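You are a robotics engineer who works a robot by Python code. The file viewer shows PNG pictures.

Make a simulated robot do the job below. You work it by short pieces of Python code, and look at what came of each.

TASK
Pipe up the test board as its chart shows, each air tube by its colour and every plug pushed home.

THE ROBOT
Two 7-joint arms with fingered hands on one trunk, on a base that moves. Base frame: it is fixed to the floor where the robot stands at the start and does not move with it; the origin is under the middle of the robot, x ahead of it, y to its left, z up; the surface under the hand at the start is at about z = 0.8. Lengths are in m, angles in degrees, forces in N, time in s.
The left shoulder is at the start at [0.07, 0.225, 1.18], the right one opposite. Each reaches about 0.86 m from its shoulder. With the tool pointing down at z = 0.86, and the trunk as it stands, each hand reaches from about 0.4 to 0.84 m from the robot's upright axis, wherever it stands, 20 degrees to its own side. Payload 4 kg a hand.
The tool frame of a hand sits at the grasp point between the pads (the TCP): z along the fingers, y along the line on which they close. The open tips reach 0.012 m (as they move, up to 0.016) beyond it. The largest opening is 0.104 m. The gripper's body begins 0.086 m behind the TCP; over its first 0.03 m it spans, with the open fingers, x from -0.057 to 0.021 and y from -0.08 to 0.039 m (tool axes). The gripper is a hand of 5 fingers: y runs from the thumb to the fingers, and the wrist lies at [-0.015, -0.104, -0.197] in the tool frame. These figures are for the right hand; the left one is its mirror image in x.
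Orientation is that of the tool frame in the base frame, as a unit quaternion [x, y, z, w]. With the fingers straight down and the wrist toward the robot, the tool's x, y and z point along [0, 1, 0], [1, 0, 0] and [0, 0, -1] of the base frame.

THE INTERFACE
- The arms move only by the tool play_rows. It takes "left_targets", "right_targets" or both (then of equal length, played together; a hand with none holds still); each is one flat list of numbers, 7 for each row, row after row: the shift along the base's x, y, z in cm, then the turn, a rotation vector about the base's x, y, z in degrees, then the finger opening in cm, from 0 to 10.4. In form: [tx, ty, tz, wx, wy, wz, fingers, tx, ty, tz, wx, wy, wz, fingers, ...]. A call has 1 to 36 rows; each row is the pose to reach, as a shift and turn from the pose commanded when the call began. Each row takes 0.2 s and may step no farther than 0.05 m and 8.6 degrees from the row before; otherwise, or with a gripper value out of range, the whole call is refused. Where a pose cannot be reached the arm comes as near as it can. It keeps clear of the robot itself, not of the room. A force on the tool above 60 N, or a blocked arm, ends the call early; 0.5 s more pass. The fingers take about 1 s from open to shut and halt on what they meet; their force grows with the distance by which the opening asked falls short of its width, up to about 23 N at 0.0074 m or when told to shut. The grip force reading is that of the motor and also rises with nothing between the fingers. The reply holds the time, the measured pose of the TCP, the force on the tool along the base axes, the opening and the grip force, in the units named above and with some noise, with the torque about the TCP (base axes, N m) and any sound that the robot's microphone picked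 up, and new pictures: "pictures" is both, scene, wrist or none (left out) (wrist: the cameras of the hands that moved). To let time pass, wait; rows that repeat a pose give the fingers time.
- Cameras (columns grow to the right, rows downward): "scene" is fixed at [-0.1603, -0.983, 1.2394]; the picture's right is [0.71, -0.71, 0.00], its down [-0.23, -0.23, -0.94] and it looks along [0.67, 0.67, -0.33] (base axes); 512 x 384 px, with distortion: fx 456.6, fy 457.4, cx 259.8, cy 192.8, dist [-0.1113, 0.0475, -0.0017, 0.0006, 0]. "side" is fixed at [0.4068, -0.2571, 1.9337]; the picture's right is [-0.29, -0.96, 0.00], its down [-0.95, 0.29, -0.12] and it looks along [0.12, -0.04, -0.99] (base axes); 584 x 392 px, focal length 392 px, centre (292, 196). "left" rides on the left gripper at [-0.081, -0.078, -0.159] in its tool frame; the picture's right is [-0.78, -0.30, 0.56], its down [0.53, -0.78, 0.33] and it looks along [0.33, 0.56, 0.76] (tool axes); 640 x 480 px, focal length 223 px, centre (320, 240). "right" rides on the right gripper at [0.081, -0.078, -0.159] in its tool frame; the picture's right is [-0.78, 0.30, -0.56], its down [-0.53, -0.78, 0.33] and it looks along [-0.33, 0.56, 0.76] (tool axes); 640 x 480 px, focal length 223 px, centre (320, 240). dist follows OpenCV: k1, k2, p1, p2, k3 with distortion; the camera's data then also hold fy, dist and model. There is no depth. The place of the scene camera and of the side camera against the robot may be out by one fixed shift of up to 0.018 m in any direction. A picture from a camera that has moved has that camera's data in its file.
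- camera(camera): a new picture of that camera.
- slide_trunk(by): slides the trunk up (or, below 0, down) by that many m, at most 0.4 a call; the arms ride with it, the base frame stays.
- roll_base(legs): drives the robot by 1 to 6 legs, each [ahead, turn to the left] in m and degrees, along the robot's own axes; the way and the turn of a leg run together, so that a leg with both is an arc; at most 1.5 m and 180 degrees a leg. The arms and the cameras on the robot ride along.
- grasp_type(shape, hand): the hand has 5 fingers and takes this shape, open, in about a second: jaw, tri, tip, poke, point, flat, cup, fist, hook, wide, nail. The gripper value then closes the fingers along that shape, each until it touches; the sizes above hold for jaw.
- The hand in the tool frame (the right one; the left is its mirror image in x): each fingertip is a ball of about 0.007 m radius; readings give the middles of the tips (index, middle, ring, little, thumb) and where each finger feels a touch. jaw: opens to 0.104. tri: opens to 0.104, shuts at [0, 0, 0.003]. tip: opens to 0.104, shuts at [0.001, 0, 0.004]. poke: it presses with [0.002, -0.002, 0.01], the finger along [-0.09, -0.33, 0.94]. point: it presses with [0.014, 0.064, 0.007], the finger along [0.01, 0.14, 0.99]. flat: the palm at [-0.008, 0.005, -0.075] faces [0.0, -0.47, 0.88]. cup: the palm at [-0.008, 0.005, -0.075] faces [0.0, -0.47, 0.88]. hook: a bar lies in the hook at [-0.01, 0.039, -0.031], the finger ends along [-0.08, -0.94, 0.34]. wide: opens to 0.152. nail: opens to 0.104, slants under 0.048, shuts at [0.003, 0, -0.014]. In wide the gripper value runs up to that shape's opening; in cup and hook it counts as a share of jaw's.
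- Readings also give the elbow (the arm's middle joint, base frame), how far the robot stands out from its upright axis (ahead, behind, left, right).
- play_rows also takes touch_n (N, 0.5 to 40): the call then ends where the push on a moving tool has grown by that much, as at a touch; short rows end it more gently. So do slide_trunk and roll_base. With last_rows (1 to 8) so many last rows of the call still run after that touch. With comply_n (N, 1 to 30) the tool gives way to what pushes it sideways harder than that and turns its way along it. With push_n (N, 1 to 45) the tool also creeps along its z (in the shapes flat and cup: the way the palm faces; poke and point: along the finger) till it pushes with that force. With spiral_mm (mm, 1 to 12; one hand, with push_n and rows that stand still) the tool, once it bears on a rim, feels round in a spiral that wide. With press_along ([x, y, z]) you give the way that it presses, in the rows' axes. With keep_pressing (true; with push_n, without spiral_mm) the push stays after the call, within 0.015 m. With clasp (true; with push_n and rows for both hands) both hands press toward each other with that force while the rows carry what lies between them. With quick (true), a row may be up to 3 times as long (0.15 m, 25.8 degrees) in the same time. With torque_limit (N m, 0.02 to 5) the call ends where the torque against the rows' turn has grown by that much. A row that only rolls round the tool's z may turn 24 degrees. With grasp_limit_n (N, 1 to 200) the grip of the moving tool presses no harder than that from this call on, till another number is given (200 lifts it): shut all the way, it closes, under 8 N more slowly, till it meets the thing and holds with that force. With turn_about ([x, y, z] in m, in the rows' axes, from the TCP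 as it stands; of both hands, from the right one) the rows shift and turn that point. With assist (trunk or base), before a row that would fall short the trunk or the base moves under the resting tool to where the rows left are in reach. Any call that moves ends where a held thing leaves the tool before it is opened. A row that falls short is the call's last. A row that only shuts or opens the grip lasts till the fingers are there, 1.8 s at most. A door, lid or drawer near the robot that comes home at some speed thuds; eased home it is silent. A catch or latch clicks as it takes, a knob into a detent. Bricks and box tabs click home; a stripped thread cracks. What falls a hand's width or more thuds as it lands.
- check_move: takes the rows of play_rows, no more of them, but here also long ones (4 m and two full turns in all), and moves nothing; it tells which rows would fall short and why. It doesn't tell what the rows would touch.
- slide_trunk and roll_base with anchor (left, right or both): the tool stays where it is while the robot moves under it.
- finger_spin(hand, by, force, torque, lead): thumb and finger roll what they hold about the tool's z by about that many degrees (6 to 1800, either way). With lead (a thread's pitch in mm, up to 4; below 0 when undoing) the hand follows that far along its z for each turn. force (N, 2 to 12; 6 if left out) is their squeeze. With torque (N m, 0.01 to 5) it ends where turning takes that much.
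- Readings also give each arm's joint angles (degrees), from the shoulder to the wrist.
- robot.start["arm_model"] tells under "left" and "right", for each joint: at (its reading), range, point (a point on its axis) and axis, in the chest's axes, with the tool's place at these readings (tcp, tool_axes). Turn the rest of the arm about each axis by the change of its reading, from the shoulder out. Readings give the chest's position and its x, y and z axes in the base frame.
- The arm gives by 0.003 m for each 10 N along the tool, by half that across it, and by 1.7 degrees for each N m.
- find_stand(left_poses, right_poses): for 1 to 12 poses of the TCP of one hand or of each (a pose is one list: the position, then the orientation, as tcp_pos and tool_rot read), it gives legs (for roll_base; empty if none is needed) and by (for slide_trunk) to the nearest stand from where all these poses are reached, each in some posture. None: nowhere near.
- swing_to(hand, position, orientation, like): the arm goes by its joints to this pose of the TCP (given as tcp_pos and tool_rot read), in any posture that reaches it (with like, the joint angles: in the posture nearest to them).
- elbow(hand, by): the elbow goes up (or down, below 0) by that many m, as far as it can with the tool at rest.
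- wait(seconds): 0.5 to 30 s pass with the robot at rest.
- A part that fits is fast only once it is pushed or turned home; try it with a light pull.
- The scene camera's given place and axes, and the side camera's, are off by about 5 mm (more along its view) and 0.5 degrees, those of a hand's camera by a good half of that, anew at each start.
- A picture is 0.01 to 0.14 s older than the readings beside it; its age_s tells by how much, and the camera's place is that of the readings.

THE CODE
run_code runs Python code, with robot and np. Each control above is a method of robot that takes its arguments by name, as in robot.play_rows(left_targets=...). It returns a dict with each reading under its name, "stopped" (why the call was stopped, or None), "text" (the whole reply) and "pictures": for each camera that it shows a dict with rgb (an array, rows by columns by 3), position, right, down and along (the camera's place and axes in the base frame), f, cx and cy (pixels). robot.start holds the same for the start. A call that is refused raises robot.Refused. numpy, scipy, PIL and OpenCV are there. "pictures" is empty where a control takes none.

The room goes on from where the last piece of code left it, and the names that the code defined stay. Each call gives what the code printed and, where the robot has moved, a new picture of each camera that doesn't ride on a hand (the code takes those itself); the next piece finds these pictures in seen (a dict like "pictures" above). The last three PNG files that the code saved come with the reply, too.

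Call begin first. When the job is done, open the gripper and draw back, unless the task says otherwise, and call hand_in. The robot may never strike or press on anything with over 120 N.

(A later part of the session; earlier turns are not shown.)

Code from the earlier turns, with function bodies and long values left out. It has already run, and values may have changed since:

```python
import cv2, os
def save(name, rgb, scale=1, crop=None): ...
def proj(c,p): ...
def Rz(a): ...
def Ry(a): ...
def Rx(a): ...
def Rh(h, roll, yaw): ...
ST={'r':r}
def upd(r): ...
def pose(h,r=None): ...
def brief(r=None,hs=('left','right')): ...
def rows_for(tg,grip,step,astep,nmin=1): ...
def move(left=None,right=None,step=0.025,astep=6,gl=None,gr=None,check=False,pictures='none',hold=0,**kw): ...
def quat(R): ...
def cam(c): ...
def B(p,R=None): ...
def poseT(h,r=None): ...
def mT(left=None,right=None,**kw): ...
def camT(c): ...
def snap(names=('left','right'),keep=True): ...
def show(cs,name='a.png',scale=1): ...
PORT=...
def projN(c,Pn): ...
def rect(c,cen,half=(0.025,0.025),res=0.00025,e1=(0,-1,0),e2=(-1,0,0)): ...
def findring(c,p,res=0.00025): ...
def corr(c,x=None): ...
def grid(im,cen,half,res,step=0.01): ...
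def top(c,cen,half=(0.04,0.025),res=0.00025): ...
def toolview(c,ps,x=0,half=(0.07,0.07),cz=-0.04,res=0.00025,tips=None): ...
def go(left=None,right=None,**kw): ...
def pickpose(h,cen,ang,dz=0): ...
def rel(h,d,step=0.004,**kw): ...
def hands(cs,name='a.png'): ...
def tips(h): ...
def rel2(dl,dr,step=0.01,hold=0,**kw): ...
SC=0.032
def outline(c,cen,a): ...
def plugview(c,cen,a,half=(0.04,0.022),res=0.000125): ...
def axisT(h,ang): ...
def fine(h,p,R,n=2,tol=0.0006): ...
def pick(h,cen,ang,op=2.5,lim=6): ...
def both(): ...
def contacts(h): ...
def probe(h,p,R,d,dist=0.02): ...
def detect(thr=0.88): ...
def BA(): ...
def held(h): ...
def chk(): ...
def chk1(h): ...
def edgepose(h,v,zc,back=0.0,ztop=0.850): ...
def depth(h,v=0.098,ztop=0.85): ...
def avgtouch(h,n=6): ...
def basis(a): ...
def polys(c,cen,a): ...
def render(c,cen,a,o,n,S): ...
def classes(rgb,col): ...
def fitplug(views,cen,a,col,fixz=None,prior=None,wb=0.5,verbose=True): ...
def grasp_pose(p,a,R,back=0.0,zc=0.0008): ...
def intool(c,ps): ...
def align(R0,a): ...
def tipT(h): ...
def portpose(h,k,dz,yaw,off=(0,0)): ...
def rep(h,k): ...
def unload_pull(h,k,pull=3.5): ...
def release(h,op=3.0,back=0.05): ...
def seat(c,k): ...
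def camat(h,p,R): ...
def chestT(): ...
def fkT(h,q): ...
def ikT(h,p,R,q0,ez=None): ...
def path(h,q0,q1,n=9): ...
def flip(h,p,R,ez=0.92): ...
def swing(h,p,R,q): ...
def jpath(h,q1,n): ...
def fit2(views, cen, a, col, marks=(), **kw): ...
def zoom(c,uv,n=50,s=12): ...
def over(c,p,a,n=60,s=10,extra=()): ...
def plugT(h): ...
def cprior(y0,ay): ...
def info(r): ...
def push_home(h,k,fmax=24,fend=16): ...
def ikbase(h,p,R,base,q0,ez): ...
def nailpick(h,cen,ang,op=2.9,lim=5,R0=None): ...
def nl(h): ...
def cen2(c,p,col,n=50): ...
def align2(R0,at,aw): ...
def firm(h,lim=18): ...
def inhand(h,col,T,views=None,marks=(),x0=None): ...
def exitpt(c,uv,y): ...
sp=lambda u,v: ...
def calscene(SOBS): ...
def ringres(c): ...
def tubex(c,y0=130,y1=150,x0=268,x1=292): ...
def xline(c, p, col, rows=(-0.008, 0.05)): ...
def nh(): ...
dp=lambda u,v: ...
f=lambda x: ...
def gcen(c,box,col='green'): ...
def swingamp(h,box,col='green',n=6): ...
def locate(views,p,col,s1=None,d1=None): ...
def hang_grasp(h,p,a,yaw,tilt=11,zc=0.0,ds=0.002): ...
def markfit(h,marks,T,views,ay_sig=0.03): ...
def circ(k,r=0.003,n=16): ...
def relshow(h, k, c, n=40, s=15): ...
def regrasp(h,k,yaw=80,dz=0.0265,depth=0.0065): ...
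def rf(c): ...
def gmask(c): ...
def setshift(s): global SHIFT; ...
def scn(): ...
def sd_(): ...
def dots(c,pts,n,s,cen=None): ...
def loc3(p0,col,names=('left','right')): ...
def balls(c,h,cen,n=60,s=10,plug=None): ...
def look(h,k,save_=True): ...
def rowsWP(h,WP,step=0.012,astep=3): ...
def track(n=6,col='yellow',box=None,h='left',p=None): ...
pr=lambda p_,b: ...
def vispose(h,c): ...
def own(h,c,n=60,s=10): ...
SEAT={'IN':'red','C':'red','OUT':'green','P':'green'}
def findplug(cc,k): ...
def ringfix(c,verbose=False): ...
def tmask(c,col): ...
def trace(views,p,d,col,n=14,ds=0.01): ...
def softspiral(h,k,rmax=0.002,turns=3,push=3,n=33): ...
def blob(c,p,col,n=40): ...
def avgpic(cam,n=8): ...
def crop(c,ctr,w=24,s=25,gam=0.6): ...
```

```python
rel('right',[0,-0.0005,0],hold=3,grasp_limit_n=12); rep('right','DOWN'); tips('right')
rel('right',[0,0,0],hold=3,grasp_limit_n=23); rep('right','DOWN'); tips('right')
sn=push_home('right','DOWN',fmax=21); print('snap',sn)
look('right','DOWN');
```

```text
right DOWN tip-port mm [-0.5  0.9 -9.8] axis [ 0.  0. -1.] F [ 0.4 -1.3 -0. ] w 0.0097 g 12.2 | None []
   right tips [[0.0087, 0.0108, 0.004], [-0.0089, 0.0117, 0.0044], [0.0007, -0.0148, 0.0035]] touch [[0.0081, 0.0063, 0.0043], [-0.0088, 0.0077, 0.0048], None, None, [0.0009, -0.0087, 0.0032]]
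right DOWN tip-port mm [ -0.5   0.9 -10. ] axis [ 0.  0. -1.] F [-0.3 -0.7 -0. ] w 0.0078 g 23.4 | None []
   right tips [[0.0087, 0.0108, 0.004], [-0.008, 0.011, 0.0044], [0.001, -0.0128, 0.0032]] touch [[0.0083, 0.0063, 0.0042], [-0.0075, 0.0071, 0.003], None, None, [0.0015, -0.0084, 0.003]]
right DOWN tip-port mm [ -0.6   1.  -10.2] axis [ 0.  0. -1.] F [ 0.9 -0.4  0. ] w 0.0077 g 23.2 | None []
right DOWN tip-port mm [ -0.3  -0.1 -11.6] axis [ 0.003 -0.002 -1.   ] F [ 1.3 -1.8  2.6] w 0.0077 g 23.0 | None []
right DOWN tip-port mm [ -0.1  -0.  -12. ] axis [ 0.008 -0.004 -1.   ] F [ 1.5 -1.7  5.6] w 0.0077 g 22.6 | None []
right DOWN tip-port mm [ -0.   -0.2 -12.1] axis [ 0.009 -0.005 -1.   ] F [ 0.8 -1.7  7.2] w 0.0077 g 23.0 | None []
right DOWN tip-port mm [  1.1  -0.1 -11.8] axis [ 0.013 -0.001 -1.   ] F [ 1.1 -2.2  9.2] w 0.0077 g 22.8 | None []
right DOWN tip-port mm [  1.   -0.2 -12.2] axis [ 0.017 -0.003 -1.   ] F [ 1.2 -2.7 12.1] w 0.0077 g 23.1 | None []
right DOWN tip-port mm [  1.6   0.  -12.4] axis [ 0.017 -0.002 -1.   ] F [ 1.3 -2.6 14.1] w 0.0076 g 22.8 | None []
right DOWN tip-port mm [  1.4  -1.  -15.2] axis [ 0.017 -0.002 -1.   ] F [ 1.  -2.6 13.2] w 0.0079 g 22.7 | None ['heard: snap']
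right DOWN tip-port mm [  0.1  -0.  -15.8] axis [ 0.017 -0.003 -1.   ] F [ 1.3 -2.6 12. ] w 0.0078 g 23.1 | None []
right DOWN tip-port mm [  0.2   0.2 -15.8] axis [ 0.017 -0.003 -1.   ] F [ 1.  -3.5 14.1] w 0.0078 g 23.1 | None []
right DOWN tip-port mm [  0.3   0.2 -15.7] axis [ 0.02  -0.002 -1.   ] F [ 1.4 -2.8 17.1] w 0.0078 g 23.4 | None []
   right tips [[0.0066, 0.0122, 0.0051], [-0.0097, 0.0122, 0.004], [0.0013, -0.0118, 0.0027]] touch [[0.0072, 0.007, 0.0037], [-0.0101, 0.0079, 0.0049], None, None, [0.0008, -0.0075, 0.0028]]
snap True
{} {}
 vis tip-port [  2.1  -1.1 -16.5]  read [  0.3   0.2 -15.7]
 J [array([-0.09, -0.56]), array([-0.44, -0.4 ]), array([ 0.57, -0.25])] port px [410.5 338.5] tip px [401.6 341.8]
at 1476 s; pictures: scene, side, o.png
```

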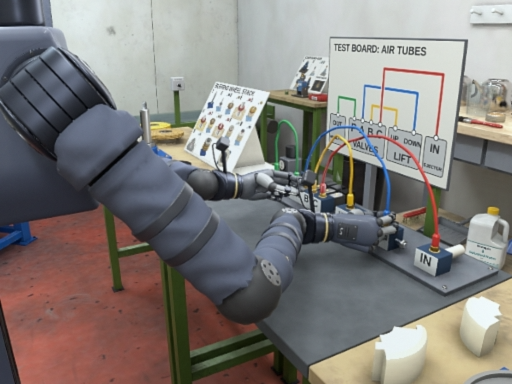

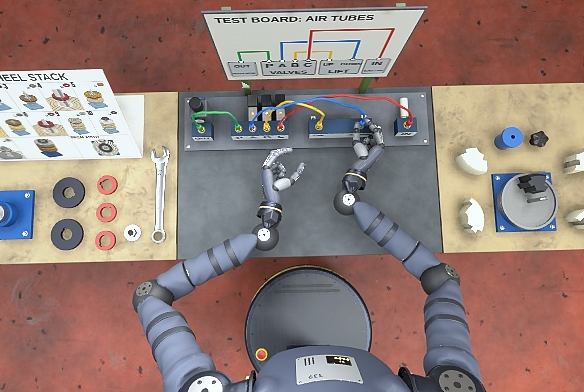

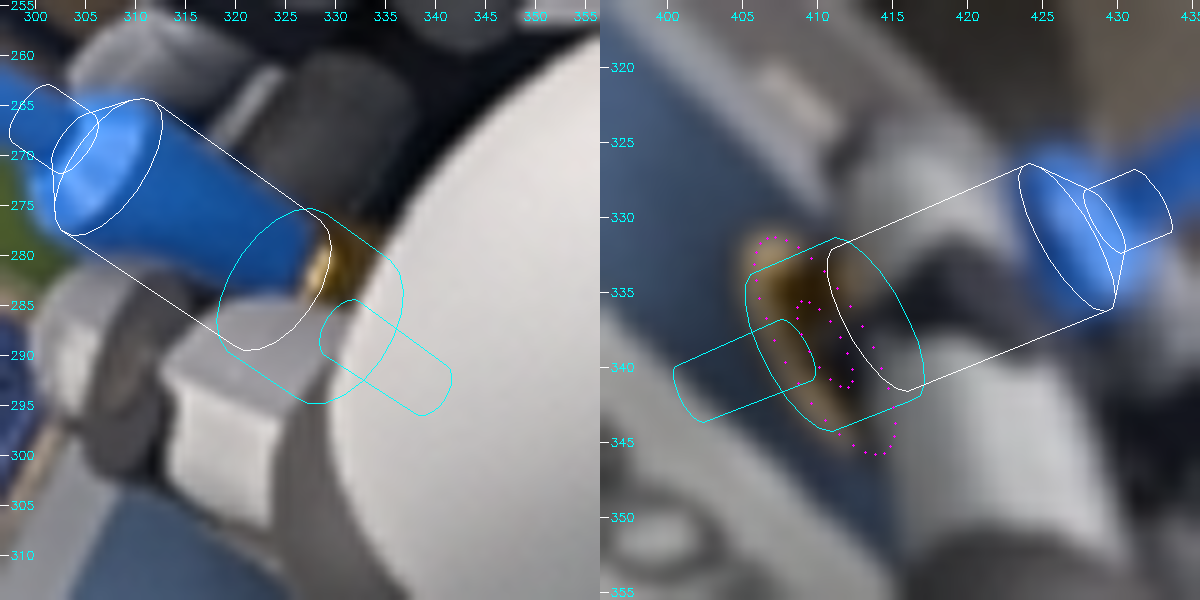

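```python
unload_pull('right','DOWN',pull=1.8); tips('right')
# back to zero load before letting go
F=ST['r']['right_mean force'][2]
rel('right',[0,0,F*0.0004],hold=2); rep('right','DOWN')
release('right',op=3.0,back=0.06); SEAT['DOWN']='blue'; print(SEAT)
cs=snap(['left','right'],keep=False)
save('o.png',np.hstack([over(rf(c),PORT['DOWN']+[0,0,SC-0.0125],np.array([0,0,-1.])) for c in cs]))
```

```text
right DOWN tip-port mm [  1.2   0.3 -15.1] axis [ 0.017 -0.003 -1.   ] F [ 2.3 -2.5 12.2] w 0.0078 g 23.1 | None []
right DOWN tip-port mm [  0.6  -0.  -14.5] axis [ 0.013  0.002 -1.   ] F [ 2.2 -2.6  8.4] w 0.0078 g 23.3 | None []
right DOWN tip-port mm [  1.5   0.9 -13.9] axis [ 0.008 -0.001 -1.   ] F [ 2.2 -1.5  4.5] w 0.0078 g 23.0 | None []
right DOWN tip-port mm [ -0.8   0.4 -13.7] axis [ 0.002 -0.001 -1.   ] F [ 2.2 -1.4  1.9] w 0.0078 g 23.5 | None []
right DOWN tip-port mm [ -0.8   0.8 -13.2] axis [ 0.  0. -1.] F [ 1.8 -1.3 -0.2] w 0.0078 g 22.5 | None []
right DOWN tip-port mm [  0.3   0.7 -11.8] axis [ 0.  0. -1.] F [ 0.   0.1 -0.3] w 0.0072 g 23.0 | None []
right DOWN tip-port mm [ 0.7 -0.2 -6.7] axis [ 0.008 -0.001 -1.   ] F [ 0.8 -0.2  1.7] w 0.0033 g 22.0 | None []
right DOWN tip-port mm [-0.1 -1.4 -5.8] axis [ 0.011 -0.003 -1.   ] F [ 2.  -2.1  4.4] w 0.0013 g 22.8 | None []
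right DOWN tip-port mm [-0.4 -1.4 -5.6] axis [ 0.007 -0.006 -1.   ] F [ 2.9 -3.2  3.7] w 0.0016 g 23.1 | None []
right DOWN tip-port mm [-0.2 -1.5 -5.3] axis [ 0.005 -0.006 -1.   ] F [ 1.4 -2.7  0.2] w 0.0016 g 23.5 | None []
right DOWN tip-port mm [ 1.  -0.4 -4.8] axis [-0.    -0.005 -1.   ] F [ 1.3 -2.1 -2.2] w 0.0016 g 23.2 | None []
   right tips [[0.0045, 0.0047, 0.0046], [-0.0166, 0.0103, 0.0061], [-0.0072, -0.0116, 0.0037]] touch [[0.0012, 0.0048, 0.0045], [-0.0156, 0.0072, 0.0045], None, None, [-0.0069, -0.0086, 0.0024]]
right DOWN tip-port mm [ 1.  -0.4 -4.8] axis [ 0.001 -0.003 -1.   ] F [ 1.6 -1.7 -1.9] w 0.0016 g 23.3 | None []
t 1489.1 stopped None
  right pT [ 0.7107 -0.3614  0.8911] F [-0.2, 0.1, 0.1] w 0.0284 g 0.0 q [ 31.  26. -61.  97. 135.  79.  -6.] elb [ 0.31 -0.56  0.91]
   right tips [[0.0091, 0.022, 0.0044], [-0.0095, 0.0224, 0.0047], [0.0012, -0.0234, 0.0049]] touch None
{'IN': 'red', 'C': 'red', 'OUT': 'green', 'P': 'green', 'B': 'yellow', 'UP': 'yellow', 'A': 'blue', 'DOWN': 'blue'}
at 1489 s; pictures: scene, side, o.png
```

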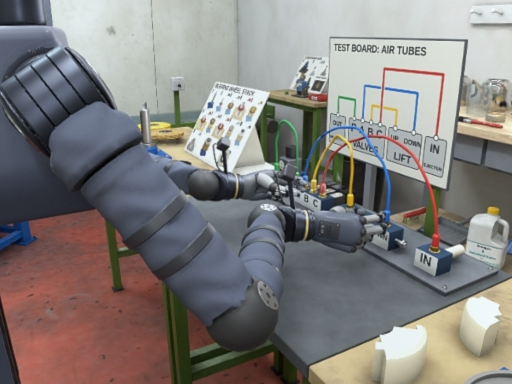

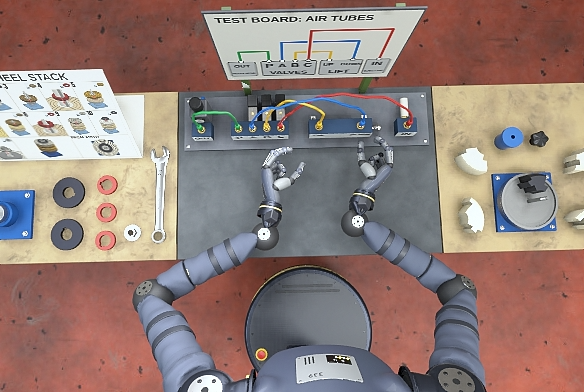

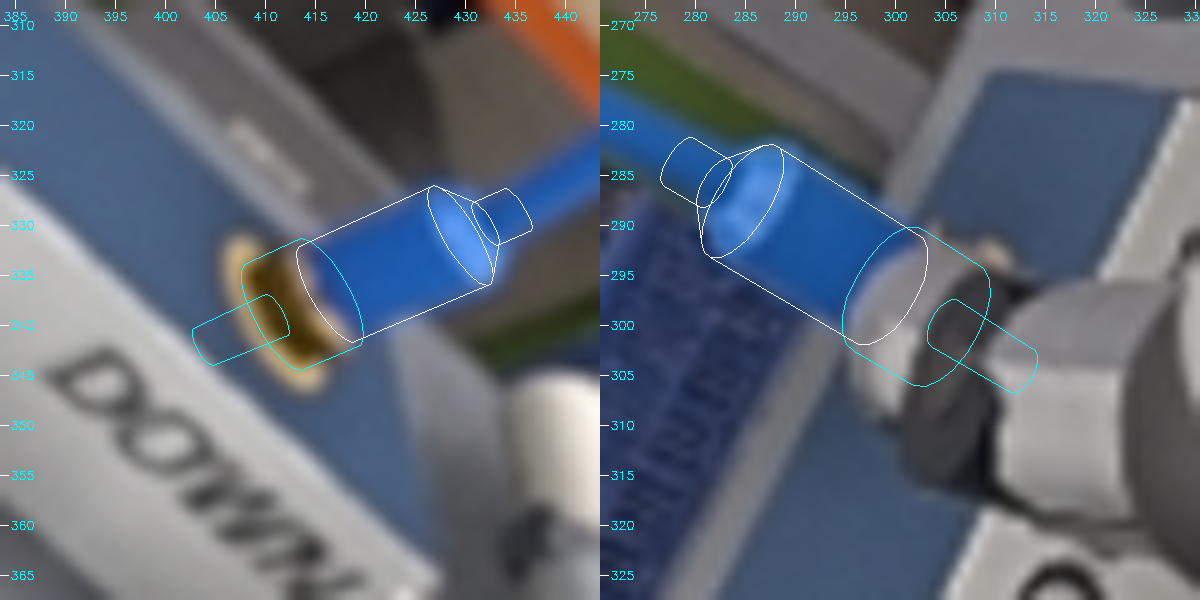

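```python
cs=snap(['left','right'],keep=False)
V=[rf(c) for c in cs]
for c,n in zip(V,['L','R']):
    print(n,np.round(c['position'],3),{k:np.round(proj(c,PORT[k]),0) for k in PORT})
save('w.png',np.hstack([c['rgb'] for c in cs]))
brief()
```

```text
L [ 0.523 -0.093  1.006] {'OUT': array([155., 103.]), 'P': array([227., 170.]), 'A': array([252., 193.]), 'B': array([275., 215.]), 'C': array([298., 237.]), 'UP': array([356., 288.]), 'DOWN': array([411., 339.]), 'IN': array([463., 391.])}
R [ 0.542 -0.316  0.994] {'OUT': array([-148., 1211.]), 'P': array([ 53., 810.]), 'A': array([103., 710.]), 'B': array([145., 627.]), 'C': array([180., 556.]), 'UP': array([249., 410.]), 'DOWN': array([305., 300.]), 'IN': array([352., 213.])}
t 1489.1 stopped None
  left pT [ 0.6736 -0.156   0.8957] F [0.2, 0.5, -0.1] w 0.0354 g 0.0 q [ 37.  36. -71. 107. 144.  52.  -8.] elb [0.32 0.2  0.95]
  right pT [ 0.7107 -0.3614  0.8911] F [-0.2, 0.1, 0.1] w 0.0284 g 0.0 q [ 31.  26. -61.  97. 135.  79.  -6.] elb [ 0.31 -0.56  0.91]
at 1489 s; pictures: w.png
```

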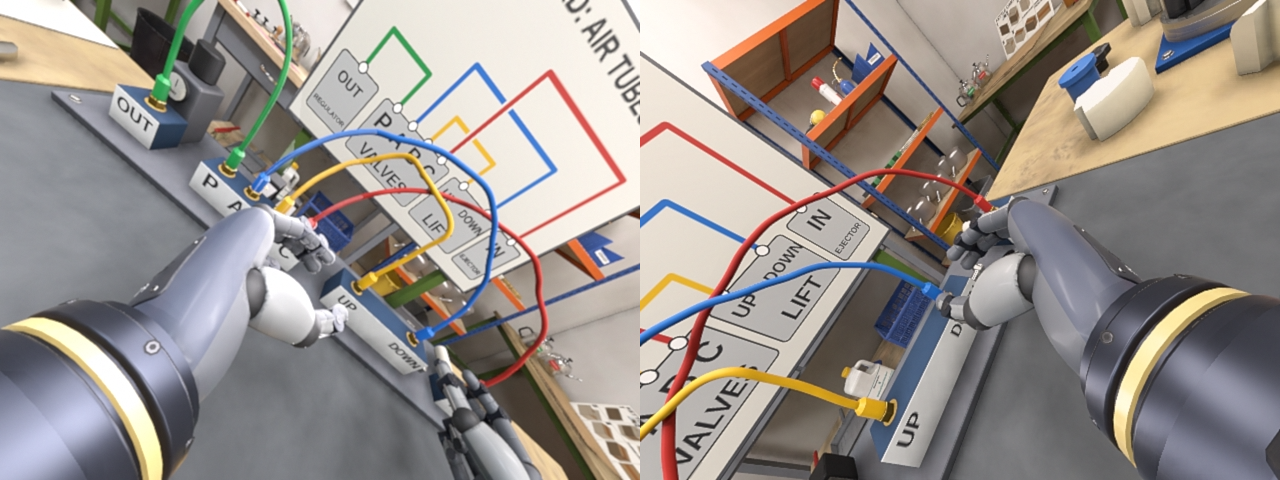

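```python
pr,Rr=poseT('right'); pl,Rl=poseT('left')
go(right=(np.array([0.655,-0.375,0.905]),Rr),step=0.012,astep=3,hold=1)
go(right=(np.array([0.66,-0.515,0.905]),Rr),left=(np.array([0.665,0.0,0.895]),Rl),step=0.015,astep=3,hold=2)
brief()
cs=snap(['left','right'],keep=False); V=[rf(c) for c in cs]
dn=np.array([0,0,-1.])
def tile(c,k):
    im=over(c,PORT[k]+[0,0,SC-0.0125],dn,n=50,s=8); cv2.putText(im,k,(300,380),0,0.9,(255,255,255),2); return im
T=[tile(V[0],k) for k in ['OUT','P','A','B','C','UP']]+[tile(V[1],k) for k in ['DOWN','IN']]
save('o.png',np.vstack([np.hstack(T[:4]),np.hstack(T[4:])]))
save('w.png',np.hstack([c['rgb'] for c in cs]))
```

```text
t 1493.6 stopped None
  left pT [0.6653 0.0005 0.896 ] F [-0.18, -0.01, -0.35] w 0.0354 g 0.0 q [ 30.  60. -64. 110. 137.  36.   9.] elb [0.25 0.3  1.01]
  right pT [ 0.6601 -0.5144  0.9049] F [0.26, -0.17, -0.03] w 0.0284 g 0.0 q [ 22.  53. -54. 112. 141.  71.   4.] elb [ 0.23 -0.68  0.98]
at 1494 s; pictures: scene, side, o.png, w.png
```

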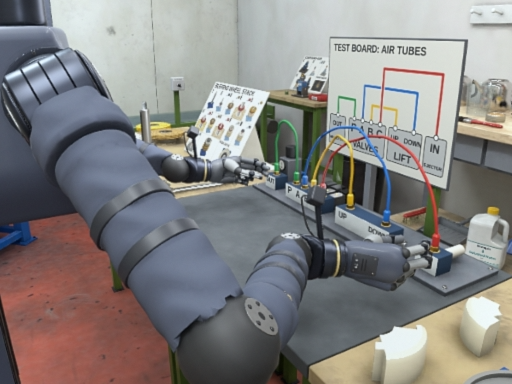

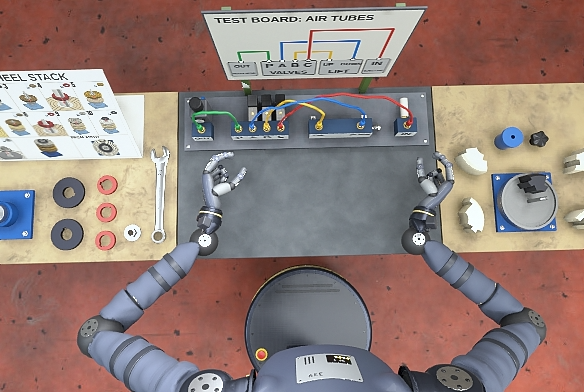

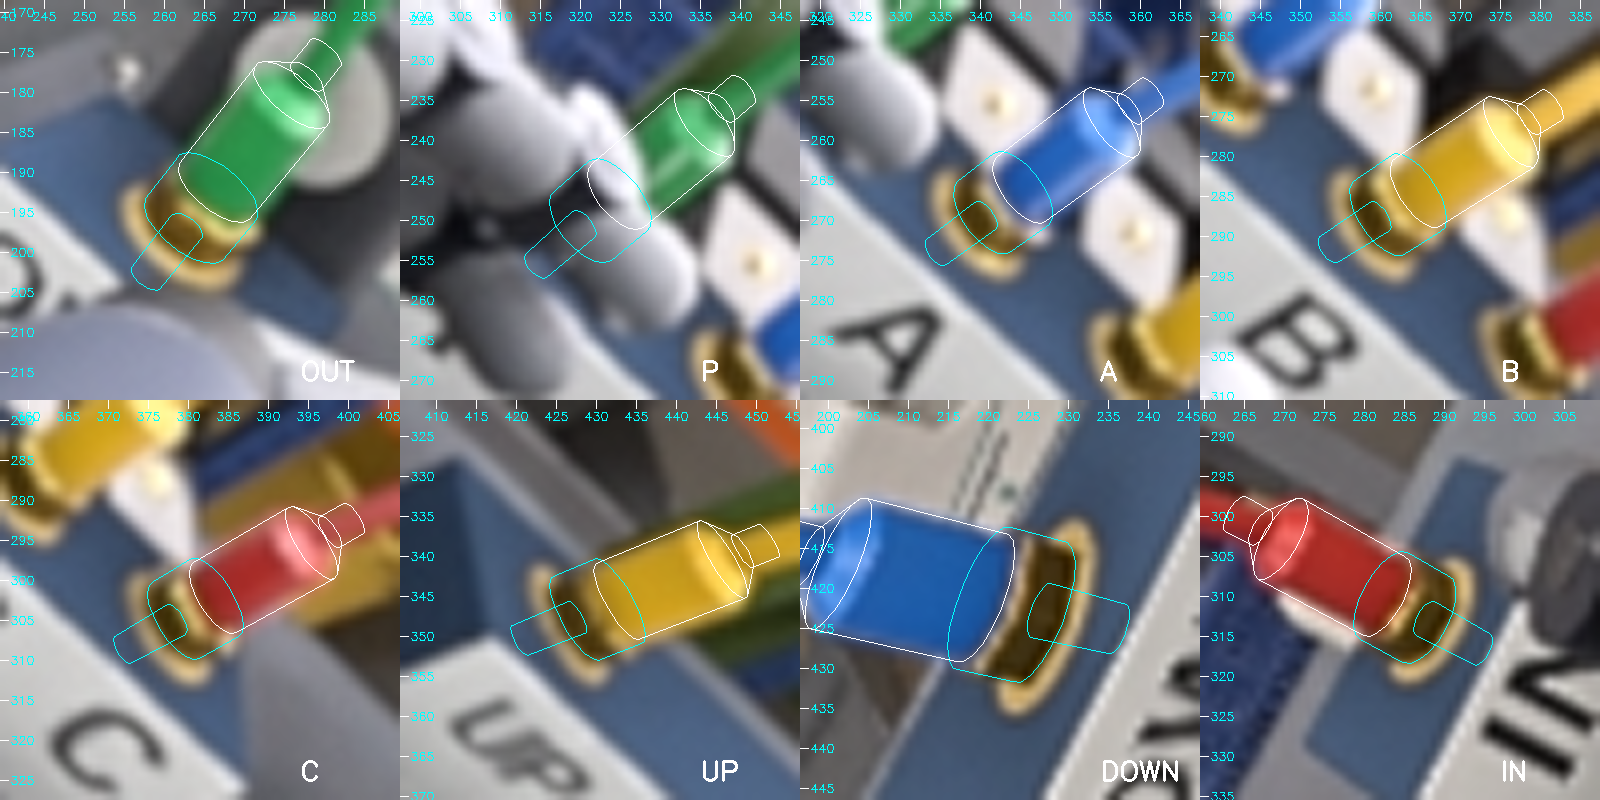

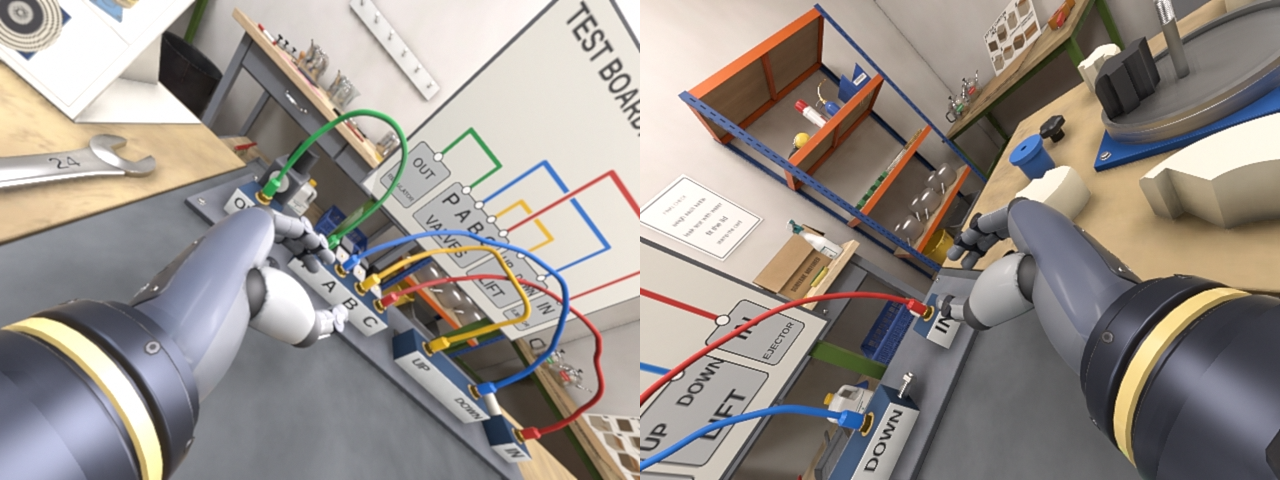

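```python
go(right=(np.array([0.61,-0.47,0.99]),Rr),left=(np.array([0.62,0.06,0.96]),Rl),step=0.015,astep=3,hold=1)
rel('left',[0,0,0],g=7.0,hold=3,grasp_limit_n=200); rel('right',[0,0,0],g=7.0,hold=3,grasp_limit_n=200)
brief(); tips('left'); tips('right')
robot.wait(seconds=3)
cs=snap(['left','right'],keep=False); V=[rf(c) for c in cs]
T=[tile(V[0],k) for k in ['OUT','P','A','B']]
save('o.png',np.hstack(T))
s1=robot.camera(camera='side')['pictures']['side']['rgb']; s0=robot.start['pictures']['side']['rgb']
c1=robot.camera(camera='scene')['pictures']['scene']['rgb']; c0=robot.start['pictures']['scene']['rgb']
save('a.png',cv2.resize(np.vstack([s0[:280],s1[:280]]),None,fx=2,fy=2,interpolation=cv2.INTER_CUBIC))
save('w.png',np.hstack([cv2.resize(c0[20:384,220:512],None,fx=2,fy=2,interpolation=cv2.INTER_CUBIC),cv2.resize(c1[20:384,220:512],None,fx=2,fy=2,interpolation=cv2.INTER_CUBIC)]))
```

```text
t 1498.6 stopped None
  left pT [0.6207 0.059  0.9589] F [-0.03, -0.01, -0.17] w 0.0695 g 0.0 q [ 27.  78. -60. 122. 138.  35.  16.] elb [0.21 0.35 1.09]
  right pT [ 0.6099 -0.4691  0.988 ] F [0.33, 0.15, -0.19] w 0.0715 g 0.0 q [ 23.  54. -53. 132. 146.  86. -10.] elb [ 0.24 -0.68  0.98]
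   left tips [[-0.0087, 0.042, 0.0037], [0.0084, 0.0405, 0.0035], [0.0008, -0.0422, 0.0027]] touch None
   right tips [[0.0085, 0.0427, 0.0045], [-0.0087, 0.0413, 0.0041], [-0.0001, -0.0427, 0.0024]] touch None
at 1502 s; pictures: scene, side, o.png, a.png, w.png
```

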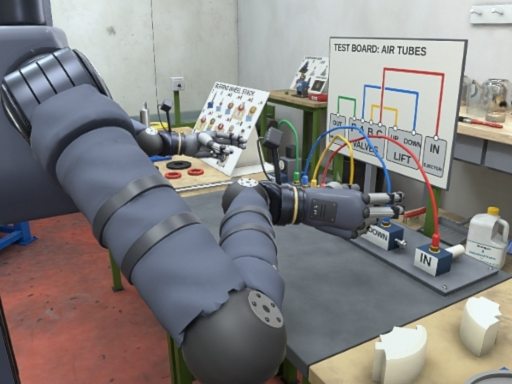

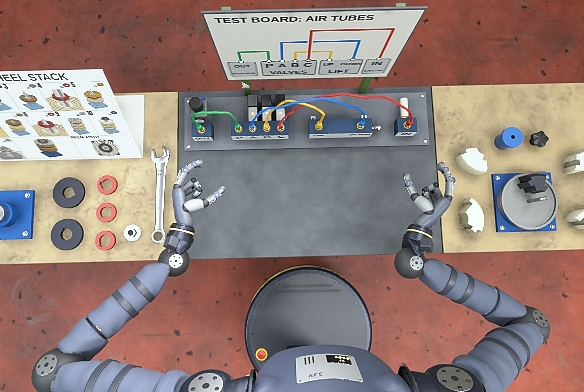

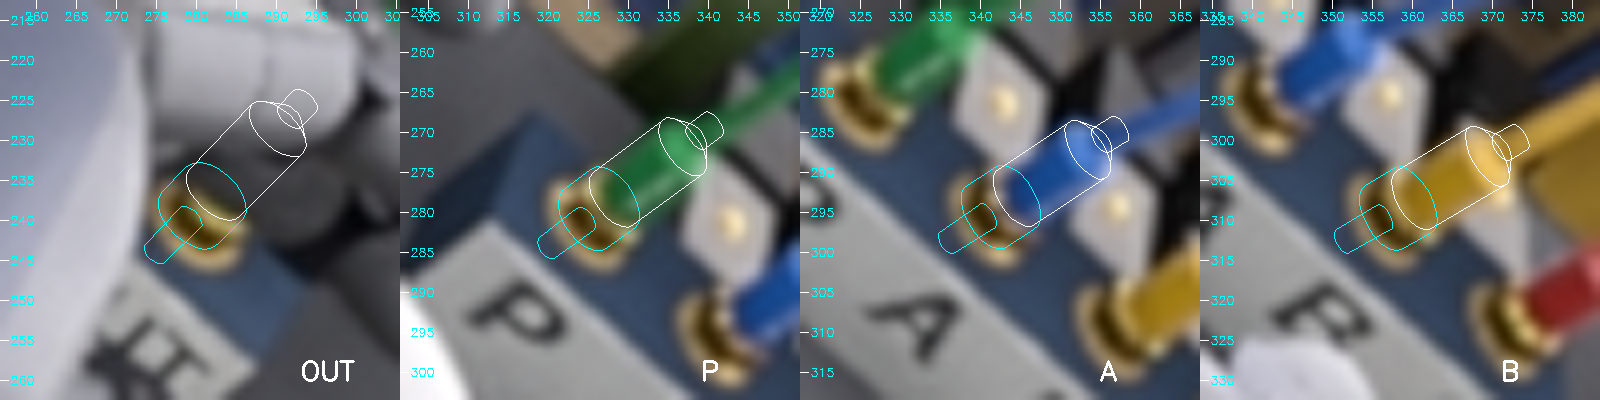

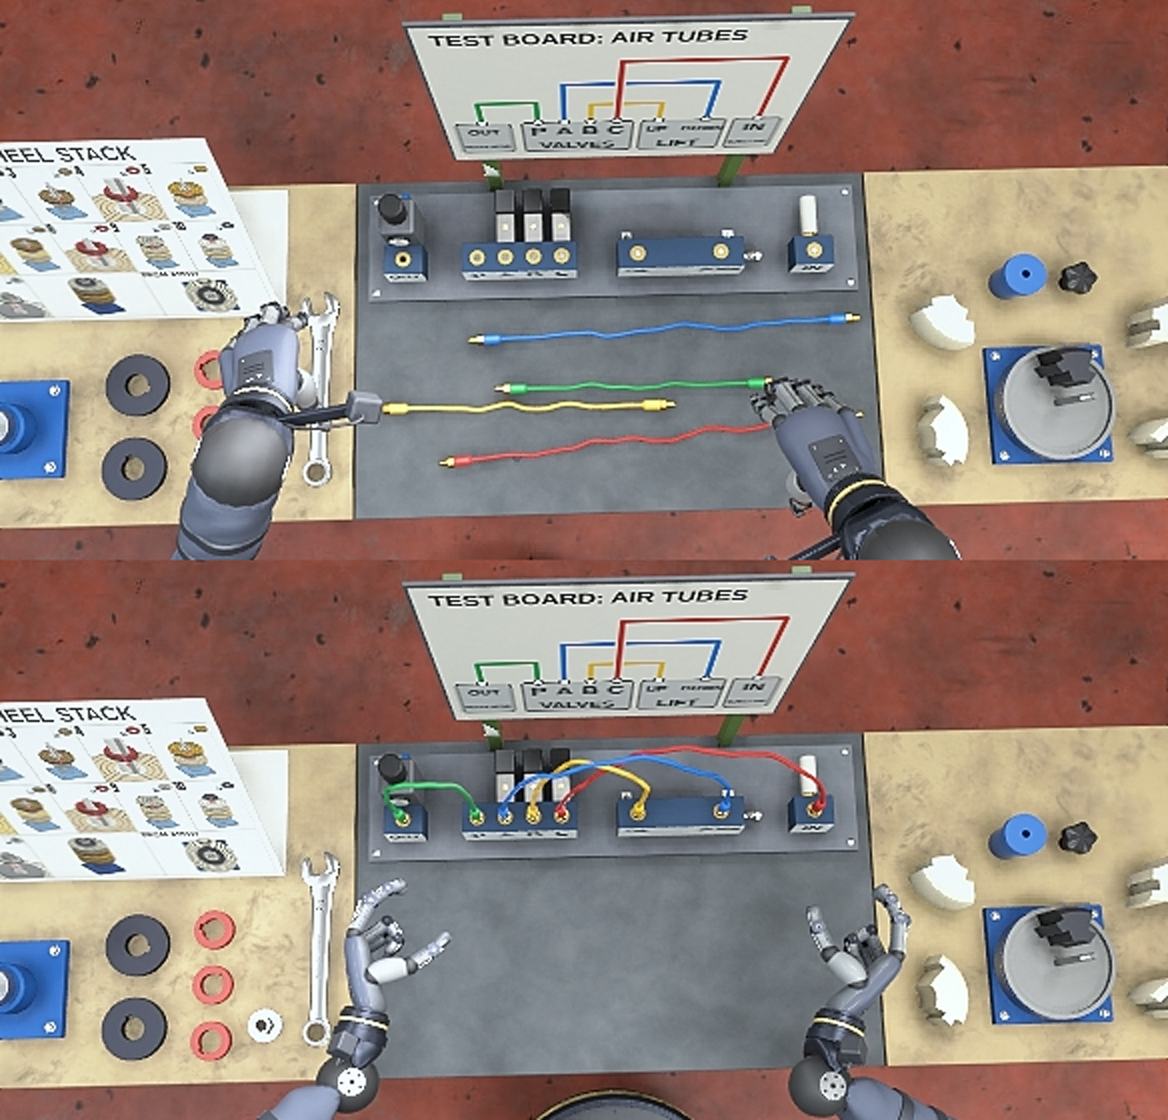

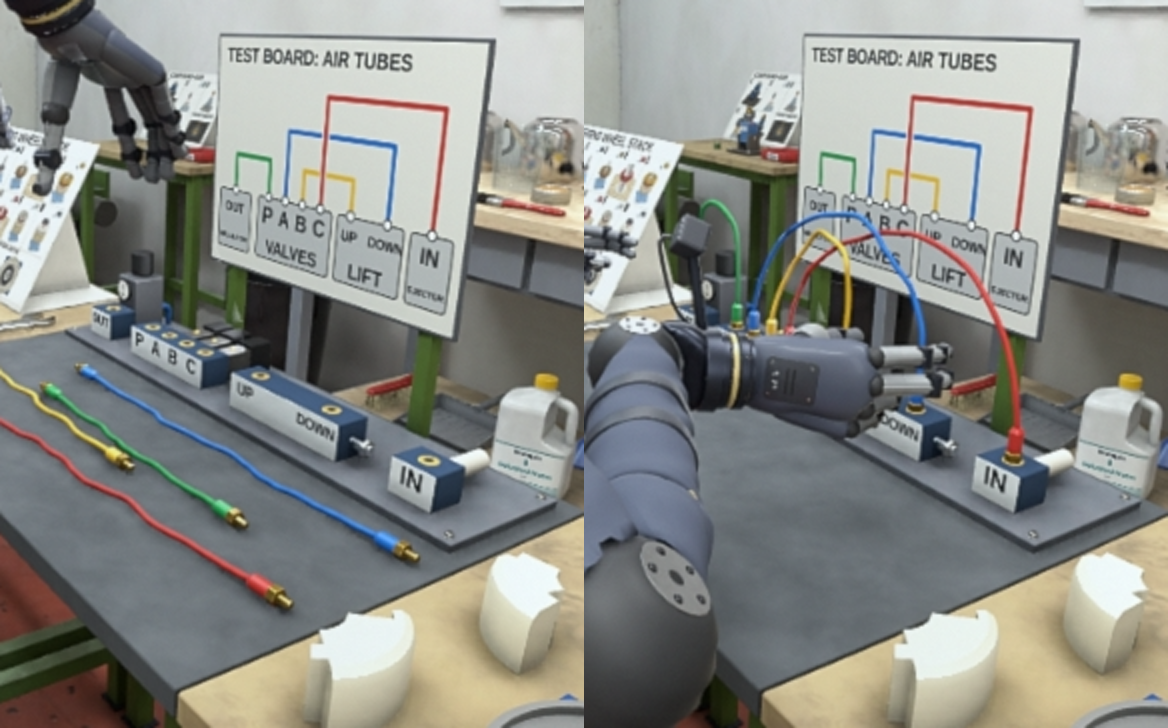

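Request:
hand_in()

```text
Handed in.
```

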